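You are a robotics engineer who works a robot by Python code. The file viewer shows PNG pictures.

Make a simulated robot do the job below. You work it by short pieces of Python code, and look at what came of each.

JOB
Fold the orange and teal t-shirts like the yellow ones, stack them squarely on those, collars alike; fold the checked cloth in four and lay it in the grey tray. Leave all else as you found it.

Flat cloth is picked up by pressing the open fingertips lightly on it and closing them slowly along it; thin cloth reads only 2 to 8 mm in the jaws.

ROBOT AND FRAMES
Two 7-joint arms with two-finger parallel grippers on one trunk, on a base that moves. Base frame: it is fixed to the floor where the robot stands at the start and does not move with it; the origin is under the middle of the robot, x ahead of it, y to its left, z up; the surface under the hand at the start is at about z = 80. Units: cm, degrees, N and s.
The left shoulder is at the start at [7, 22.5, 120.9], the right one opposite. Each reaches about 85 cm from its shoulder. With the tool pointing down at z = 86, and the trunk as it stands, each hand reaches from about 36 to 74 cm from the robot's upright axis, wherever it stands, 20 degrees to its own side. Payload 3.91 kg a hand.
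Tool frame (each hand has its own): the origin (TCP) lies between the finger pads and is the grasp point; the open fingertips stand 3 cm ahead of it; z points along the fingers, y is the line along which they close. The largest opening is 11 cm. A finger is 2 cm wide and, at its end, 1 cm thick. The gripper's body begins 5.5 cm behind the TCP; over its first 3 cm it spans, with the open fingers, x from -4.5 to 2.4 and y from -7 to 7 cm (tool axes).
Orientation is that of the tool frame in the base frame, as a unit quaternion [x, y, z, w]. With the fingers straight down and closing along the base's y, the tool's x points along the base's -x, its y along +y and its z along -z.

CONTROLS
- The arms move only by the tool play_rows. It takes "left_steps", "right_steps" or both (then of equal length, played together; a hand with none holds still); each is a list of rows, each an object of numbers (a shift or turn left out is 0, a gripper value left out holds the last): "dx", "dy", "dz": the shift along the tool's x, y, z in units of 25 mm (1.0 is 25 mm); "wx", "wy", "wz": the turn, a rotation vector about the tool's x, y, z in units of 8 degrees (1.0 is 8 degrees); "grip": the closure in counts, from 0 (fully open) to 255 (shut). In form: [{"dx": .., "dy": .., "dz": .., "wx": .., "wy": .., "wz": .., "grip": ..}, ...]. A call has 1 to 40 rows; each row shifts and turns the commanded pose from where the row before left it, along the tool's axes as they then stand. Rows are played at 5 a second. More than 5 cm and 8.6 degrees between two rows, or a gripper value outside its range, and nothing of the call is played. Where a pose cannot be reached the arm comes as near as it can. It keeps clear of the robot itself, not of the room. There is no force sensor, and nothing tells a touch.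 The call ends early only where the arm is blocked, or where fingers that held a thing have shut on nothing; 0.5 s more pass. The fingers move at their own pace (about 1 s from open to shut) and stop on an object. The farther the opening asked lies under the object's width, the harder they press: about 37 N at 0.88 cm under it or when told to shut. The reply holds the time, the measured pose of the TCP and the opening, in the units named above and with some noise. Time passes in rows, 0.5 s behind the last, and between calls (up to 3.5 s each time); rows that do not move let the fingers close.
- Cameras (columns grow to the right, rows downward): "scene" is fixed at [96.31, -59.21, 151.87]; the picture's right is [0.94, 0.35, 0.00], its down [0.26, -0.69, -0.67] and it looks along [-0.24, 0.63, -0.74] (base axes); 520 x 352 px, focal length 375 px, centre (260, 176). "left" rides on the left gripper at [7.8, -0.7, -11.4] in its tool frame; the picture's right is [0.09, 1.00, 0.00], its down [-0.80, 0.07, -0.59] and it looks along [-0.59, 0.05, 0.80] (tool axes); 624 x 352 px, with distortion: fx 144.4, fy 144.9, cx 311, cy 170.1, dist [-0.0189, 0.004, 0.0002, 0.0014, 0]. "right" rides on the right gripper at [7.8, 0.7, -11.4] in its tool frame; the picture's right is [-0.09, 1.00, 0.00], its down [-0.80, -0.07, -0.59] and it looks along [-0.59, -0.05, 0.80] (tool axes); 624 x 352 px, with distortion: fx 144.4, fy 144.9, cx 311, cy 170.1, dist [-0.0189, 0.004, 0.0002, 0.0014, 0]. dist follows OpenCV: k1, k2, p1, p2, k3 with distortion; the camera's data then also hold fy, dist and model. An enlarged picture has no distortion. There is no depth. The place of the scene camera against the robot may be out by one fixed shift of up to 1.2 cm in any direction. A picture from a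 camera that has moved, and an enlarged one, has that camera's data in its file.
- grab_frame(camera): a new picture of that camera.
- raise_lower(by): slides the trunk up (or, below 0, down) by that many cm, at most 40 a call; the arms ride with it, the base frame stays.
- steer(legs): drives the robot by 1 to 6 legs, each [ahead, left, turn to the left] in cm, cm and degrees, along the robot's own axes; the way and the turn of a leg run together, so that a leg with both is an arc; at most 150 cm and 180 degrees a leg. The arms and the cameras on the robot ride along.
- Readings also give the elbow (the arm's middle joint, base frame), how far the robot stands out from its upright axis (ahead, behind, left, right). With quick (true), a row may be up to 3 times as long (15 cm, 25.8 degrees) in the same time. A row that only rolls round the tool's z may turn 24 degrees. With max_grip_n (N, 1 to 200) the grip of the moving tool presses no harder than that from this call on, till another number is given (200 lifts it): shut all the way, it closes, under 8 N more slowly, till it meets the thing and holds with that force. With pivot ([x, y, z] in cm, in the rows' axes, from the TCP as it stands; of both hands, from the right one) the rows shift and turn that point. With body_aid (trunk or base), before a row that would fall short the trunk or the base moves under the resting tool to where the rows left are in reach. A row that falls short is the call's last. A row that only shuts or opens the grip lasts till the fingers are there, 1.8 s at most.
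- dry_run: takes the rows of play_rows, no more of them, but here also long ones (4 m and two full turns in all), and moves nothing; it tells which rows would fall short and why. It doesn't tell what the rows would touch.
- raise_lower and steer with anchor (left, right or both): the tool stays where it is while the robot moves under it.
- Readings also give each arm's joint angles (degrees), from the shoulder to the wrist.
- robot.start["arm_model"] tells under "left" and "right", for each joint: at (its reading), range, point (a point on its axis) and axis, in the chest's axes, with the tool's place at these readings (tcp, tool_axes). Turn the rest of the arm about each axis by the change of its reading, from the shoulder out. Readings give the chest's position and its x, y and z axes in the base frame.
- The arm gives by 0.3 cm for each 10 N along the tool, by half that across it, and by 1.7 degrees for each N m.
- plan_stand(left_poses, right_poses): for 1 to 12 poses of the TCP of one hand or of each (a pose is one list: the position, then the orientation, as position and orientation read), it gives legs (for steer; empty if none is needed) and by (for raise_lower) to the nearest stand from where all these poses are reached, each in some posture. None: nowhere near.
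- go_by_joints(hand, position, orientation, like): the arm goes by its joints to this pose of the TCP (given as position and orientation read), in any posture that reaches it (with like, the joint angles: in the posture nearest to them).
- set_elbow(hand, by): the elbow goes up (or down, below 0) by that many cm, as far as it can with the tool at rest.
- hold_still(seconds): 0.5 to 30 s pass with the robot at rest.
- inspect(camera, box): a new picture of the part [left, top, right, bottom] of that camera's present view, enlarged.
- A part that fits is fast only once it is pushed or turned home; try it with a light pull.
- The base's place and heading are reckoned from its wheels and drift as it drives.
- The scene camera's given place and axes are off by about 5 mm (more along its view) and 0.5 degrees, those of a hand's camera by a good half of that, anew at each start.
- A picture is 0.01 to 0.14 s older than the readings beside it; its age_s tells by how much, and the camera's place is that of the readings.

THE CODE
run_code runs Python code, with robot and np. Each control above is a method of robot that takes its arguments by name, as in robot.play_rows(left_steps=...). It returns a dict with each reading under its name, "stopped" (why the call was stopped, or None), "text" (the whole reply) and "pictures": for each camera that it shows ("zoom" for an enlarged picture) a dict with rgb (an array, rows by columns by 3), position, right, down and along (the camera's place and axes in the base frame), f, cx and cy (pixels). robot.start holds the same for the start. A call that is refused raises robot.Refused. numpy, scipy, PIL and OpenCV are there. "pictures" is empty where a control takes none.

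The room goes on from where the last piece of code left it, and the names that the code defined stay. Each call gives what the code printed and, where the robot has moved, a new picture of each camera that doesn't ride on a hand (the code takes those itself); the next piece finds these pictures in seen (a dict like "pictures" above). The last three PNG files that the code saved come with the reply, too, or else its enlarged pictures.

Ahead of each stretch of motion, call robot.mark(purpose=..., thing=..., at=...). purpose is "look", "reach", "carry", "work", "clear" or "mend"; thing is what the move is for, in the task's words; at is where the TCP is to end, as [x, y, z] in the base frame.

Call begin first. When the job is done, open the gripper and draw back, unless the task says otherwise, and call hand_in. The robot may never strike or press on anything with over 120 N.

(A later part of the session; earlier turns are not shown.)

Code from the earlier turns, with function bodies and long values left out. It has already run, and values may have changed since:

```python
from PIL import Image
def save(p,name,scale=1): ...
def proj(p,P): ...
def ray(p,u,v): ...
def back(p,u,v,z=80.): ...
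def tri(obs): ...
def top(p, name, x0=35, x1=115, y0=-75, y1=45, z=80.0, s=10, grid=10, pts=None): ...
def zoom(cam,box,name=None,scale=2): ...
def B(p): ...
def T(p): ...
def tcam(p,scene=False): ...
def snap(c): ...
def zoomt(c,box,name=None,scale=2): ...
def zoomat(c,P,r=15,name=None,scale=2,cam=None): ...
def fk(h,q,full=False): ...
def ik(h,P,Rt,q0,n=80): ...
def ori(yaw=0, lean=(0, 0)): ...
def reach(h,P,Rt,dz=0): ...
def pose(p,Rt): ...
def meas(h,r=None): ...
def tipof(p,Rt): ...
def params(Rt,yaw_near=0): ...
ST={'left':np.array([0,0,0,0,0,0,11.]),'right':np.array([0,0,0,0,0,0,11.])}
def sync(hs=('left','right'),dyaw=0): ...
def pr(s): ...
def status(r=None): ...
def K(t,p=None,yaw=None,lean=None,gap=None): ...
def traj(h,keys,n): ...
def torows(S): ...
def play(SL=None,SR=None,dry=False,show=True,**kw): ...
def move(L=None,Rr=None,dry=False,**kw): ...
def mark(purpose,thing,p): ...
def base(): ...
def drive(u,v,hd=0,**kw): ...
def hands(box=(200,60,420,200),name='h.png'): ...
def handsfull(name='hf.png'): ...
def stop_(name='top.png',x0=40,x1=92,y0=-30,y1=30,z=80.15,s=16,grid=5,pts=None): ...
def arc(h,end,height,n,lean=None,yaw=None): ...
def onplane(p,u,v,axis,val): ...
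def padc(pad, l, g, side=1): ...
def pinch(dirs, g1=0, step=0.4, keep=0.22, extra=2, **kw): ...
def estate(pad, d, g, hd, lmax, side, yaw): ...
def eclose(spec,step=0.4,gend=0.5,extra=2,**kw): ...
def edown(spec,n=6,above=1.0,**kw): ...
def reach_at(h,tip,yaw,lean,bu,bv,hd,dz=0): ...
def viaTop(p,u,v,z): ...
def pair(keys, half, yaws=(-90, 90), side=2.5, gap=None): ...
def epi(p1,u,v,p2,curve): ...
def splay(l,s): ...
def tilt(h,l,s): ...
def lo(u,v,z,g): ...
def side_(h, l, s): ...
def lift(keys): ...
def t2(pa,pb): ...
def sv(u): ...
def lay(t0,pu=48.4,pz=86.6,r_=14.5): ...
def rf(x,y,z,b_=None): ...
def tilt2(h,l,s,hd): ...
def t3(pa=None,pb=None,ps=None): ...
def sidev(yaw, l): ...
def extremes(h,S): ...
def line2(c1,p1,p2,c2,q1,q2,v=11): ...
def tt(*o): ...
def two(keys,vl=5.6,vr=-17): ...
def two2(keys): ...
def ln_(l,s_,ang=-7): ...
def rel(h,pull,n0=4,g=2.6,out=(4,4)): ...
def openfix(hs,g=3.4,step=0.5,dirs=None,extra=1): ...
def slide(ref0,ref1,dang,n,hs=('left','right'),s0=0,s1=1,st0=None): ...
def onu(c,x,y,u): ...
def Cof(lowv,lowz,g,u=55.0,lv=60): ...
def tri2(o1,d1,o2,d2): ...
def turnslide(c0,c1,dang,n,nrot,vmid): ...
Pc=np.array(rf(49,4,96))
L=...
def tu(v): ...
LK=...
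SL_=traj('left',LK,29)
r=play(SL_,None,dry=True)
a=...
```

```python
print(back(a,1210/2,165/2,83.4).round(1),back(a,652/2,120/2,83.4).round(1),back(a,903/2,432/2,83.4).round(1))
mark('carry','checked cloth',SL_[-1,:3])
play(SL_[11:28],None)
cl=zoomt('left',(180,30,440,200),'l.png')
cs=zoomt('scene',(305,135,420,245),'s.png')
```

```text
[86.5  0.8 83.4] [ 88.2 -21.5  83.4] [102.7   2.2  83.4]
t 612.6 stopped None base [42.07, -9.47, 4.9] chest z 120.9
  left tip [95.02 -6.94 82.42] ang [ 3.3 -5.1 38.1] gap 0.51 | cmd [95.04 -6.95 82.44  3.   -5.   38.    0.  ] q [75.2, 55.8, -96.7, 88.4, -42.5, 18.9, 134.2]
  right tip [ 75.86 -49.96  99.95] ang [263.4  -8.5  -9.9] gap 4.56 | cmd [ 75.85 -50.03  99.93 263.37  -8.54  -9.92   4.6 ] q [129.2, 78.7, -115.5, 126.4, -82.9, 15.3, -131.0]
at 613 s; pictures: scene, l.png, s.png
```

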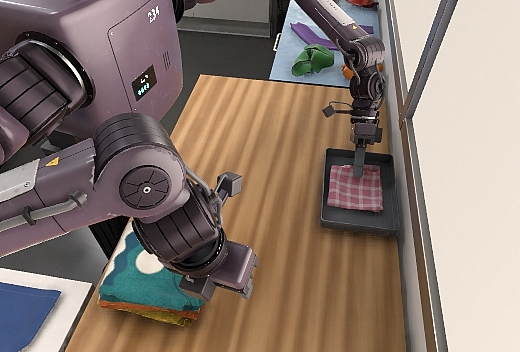

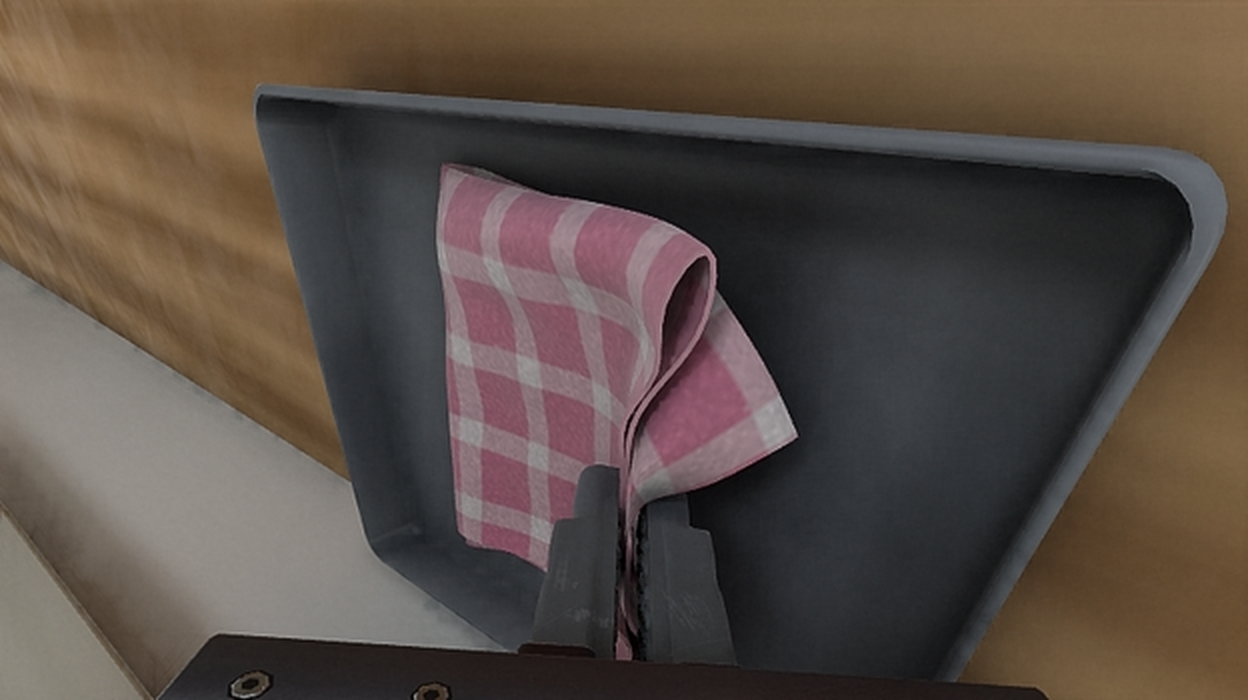

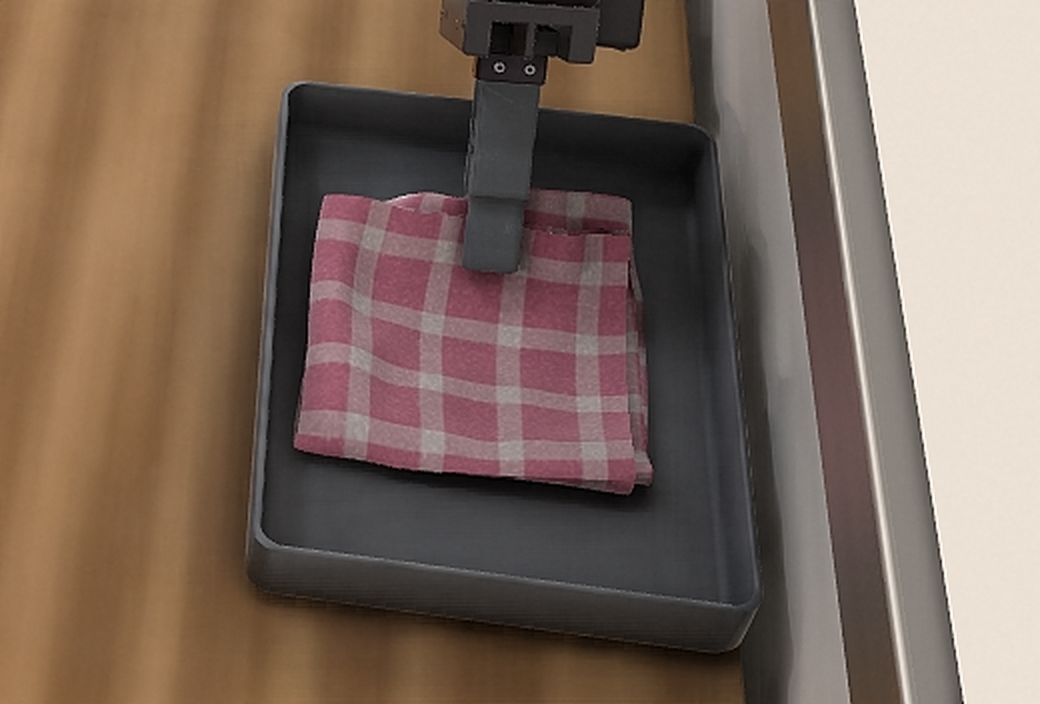

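```python
st=ST['left'].copy(); Rg=ori(st[3],st[4:6]); yy=Rg[:,1]*np.sign(Rg[2,1]); P=np.array([95.05,-6.9,81.7])
g=4.2; P1=P+yy*g/2
Pe=np.array([92.5,-2.0,93.0])
L=[K(2,P,gap=0),K(3,P,gap=1.2),K(4,P+yy*0.15,gap=2.7),K(5,P+yy*0.8,gap=g),K(7,P1+[0,0.3,0],gap=g),K(12,P1+[-0.25,3.9,0.5],lean=(-5,38)),K(15,P1+[-0.5,5.6,3.2],lean=(-5,36)),K(21,Pe,yaw=0,lean=(-6,25))]
r=move(L,None,dry=True); S=traj('left',L,21); print(extremes('left',S))
if 'every row' in r['text']:
    mark('clear','checked cloth',Pe)
    move(L,None)
    cl=zoomt('left',(150,50,410,220),'l.png')
    cs=zoomt('scene',(305,135,420,245),'s.png')
```

```text
left rows 21 max step 1.63 max turn 1.85
every row is in reach
(np.float64(99.0), np.float64(83.9))
t 617.1 stopped None base [42.07, -9.47, 4.9] chest z 120.92
  left tip [92.49 -1.98 93.01] ang [ 0.3 -6.1 25.1] gap 4.21 | cmd [92.5 -2.  93.   0.  -6.  25.   4.2] q [91.3, 64.1, -93.6, 103.1, -64.8, 12.9, 138.2]
  right tip [ 75.88 -49.97  99.94] ang [263.4  -8.5  -9.9] gap 4.56 | cmd [ 75.85 -50.03  99.93 263.37  -8.54  -9.92   4.6 ] q [129.2, 78.6, -115.6, 126.4, -82.9, 15.3, -131.0]
at 617 s; pictures: scene, l.png, s.png
```

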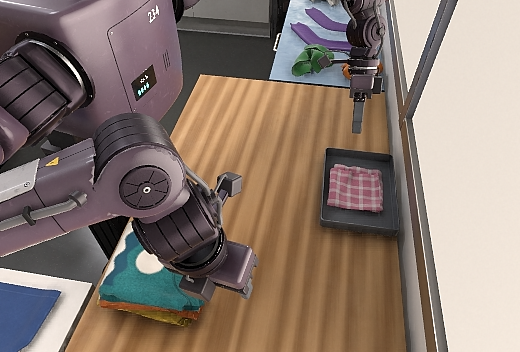

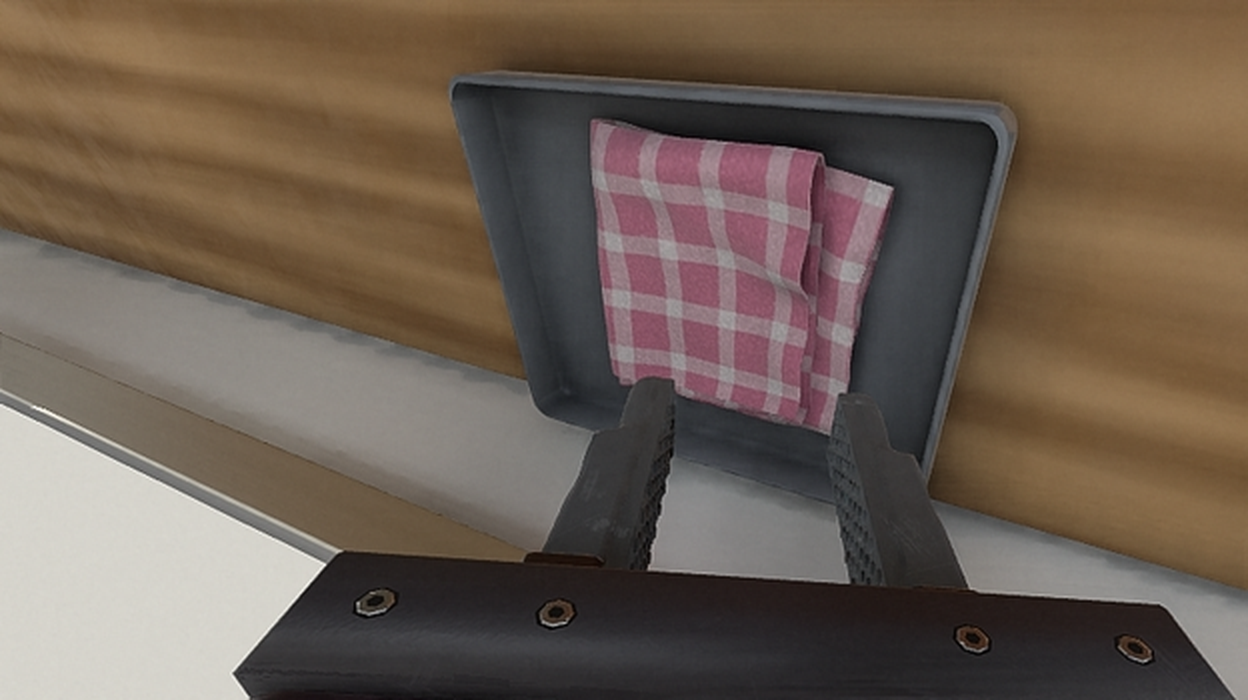

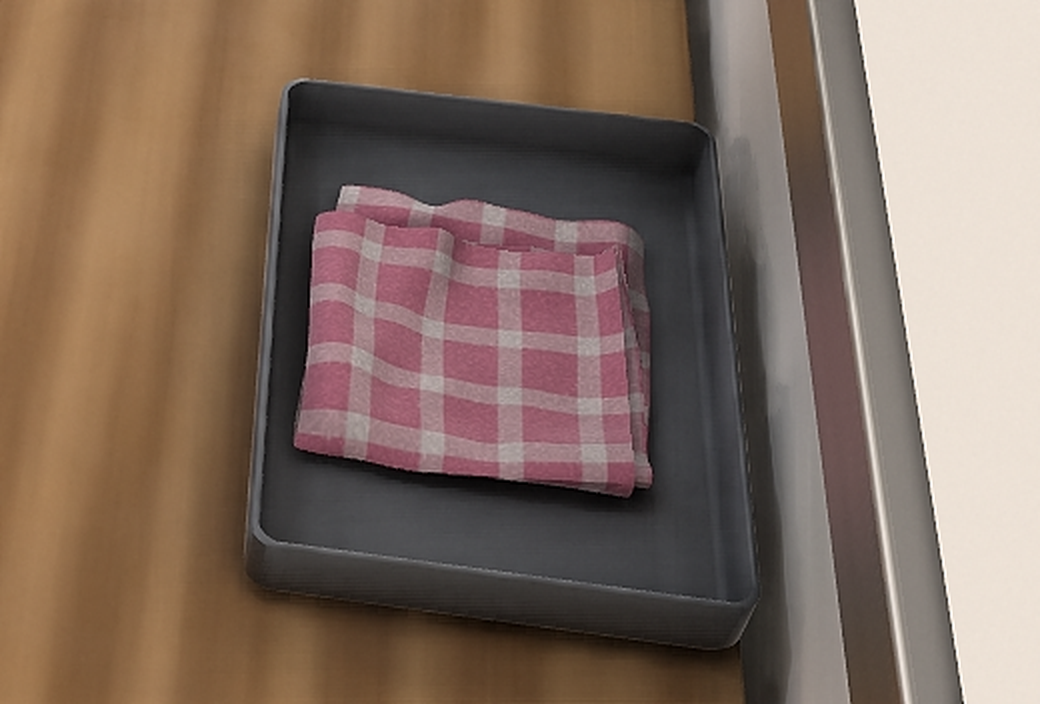

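```python
clB=cl
c2=zoomt('left',(255,65,355,165),'l.png')
for nm,a,b in [('closed corner',(296,441),(592,119)),('lower spine end',(342,186),(893,187)),('upper spine end',(316,214),(822,153)),('cross c0 r3',(370,252),(779,211)),('cross c0 r1',(509,273),(784,333)),('cross c0 r0',(584,279),(783,386)),('cross c3 r1',(511,456),(621,299))]:
    print(nm,*tt((cs,)+a,(clB,)+b), back(clB,b[0]/2,b[1]/2,81.2).round(1))
top(snap('left'),'tl.png',84,106,-24,4,z=81.2,s=32,grid=2)
```

```text
closed corner [ 88.24 -16.45  80.43] [0.76, 0.76] [ 88.8 -15.9  81.2]
lower spine end [89.11 -2.36 80.03] [0.33, 0.33] [89.2 -2.1 81.2]
upper spine end [88.1  -5.13 81.05] [0.41, 0.41] [88.5 -5.1 81.2]
cross c0 r3 [90.42 -6.74 80.98] [0.51, 0.51] [90.9 -6.6 81.2]
cross c0 r1 [96.06 -6.18 80.3 ] [0.55, 0.55] [96.2 -5.8 81.2]
cross c0 r0 [99.02 -5.93 80.26] [0.54, 0.54] [99.  -5.5 81.2]
cross c3 r1 [ 96.3  -15.64  80.52] [0.87, 0.87] [ 96.9 -15.2  81.2]
at 617 s; pictures: l.png, tl.png
```

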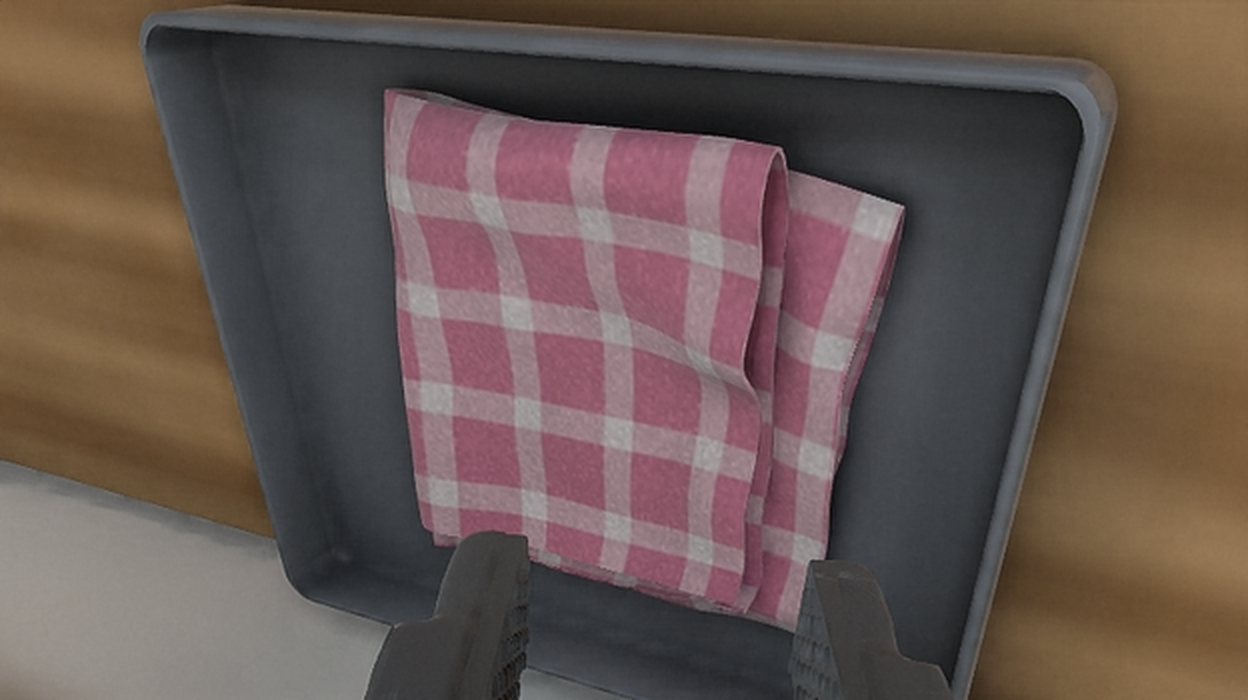

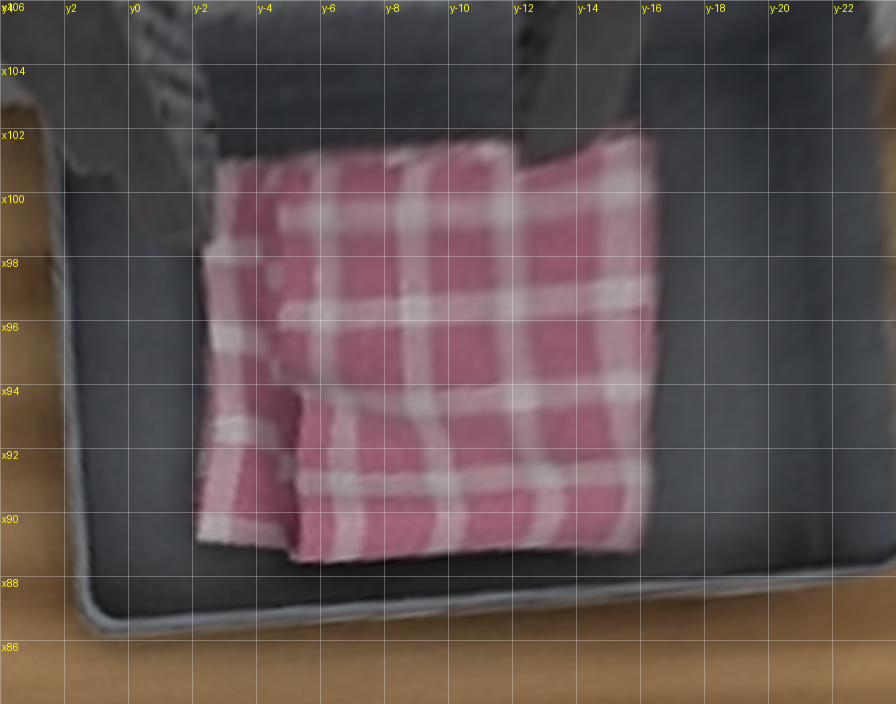

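```python
mark('clear','checked cloth',(76.5,14.5,93))
drive(23.5,-1.5,-5.5)
c1=zoomt('scene',(80,205,240,340),'stack.png')
c2=zoomt('scene',(305,135,420,245),'tray.png')
s0=robot.start['pictures']['scene']['rgb']; s1=snap('scene')['rgb']
Image.fromarray(np.hstack([s0,s1]).astype(np.uint8)).resize((1560,528)).save('cmp.png')
```

```text
t 619.4 stopped None base [23.52, 2.7, 6.0] chest z 120.92
  left tip [76.61 14.83 93.01] ang [ 1.3 -6.4 25. ] gap 4.21 | cmd [76.61 14.83 93.01  1.29 -6.41 25.03  4.2 ] q [91.3, 64.0, -93.6, 103.0, -64.8, 13.0, 138.1]
  right tip [ 60.83 -33.46  99.96] ang [264.4  -8.4  -9.9] gap 4.56 | cmd [ 60.83 -33.46  99.96 264.43  -8.36  -9.93   4.6 ] q [129.1, 78.6, -115.6, 126.3, -82.8, 15.3, -131.0]
(array([23.596498  , -1.91981302]), -5.199999999999999)
at 619 s; pictures: scene, stack.png, tray.png, cmp.png
```

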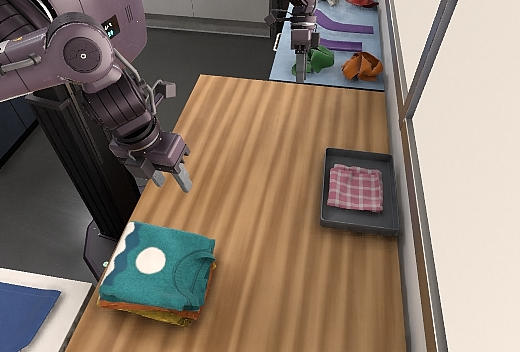

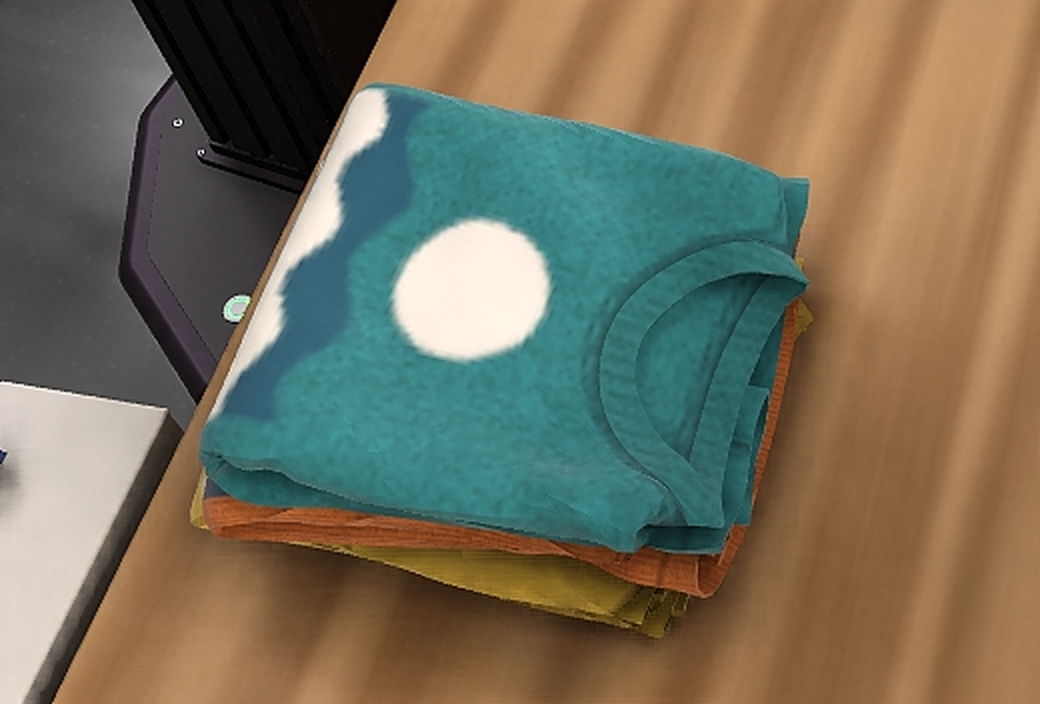

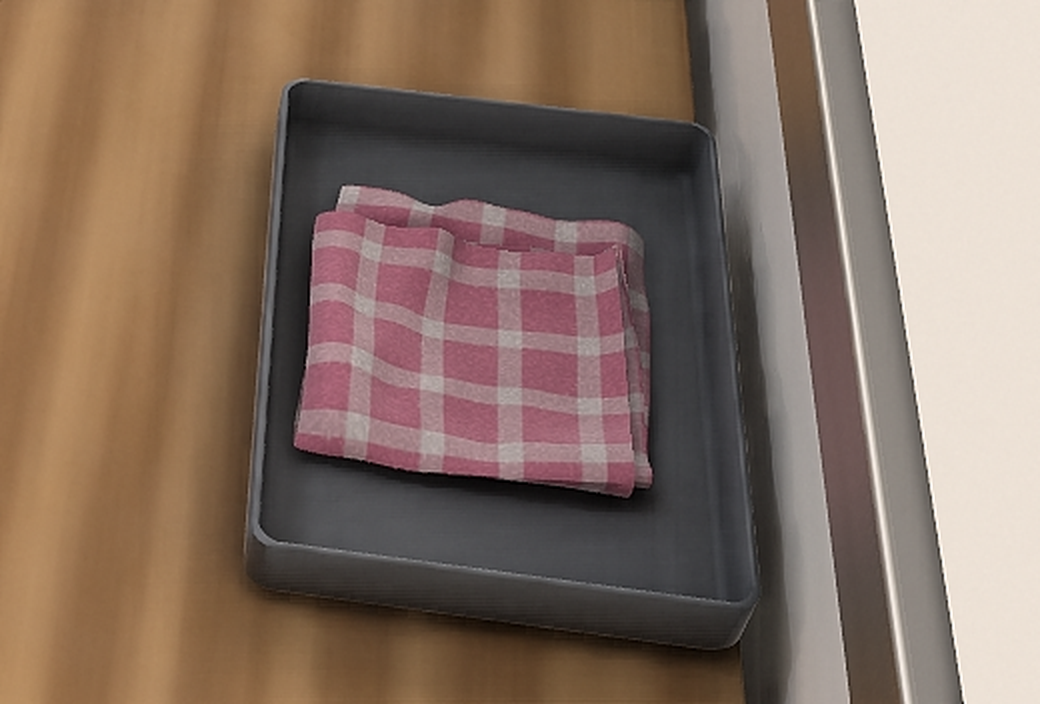

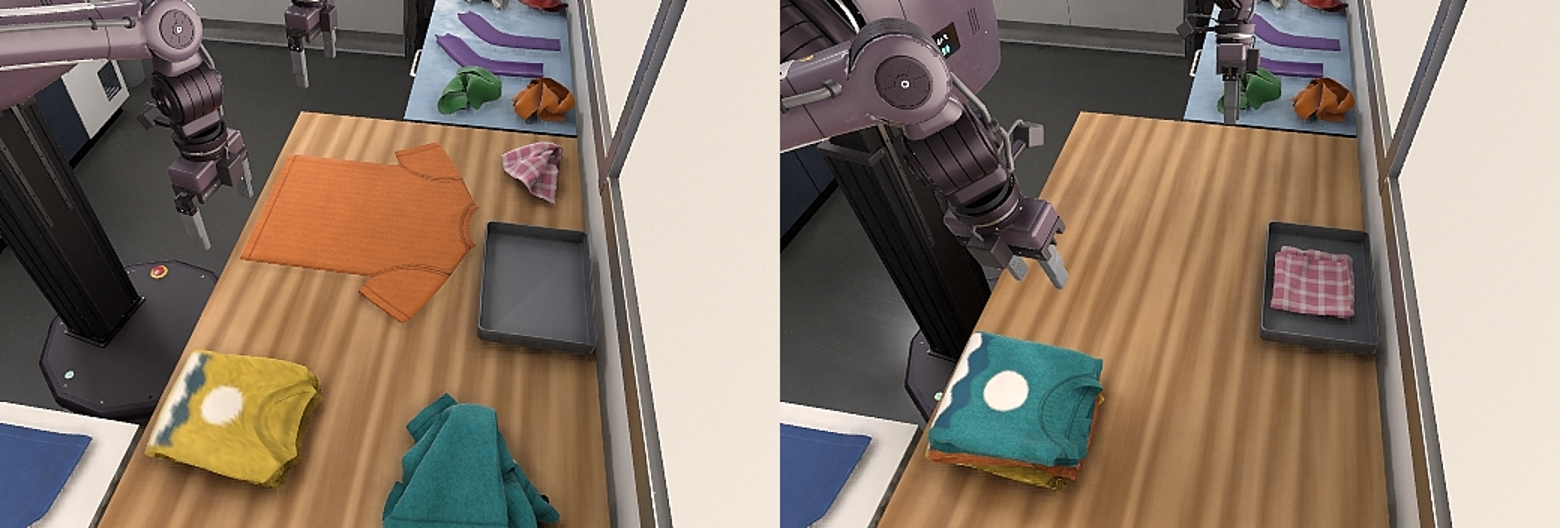

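Request:
hand_in()

```text
Handed in.
```

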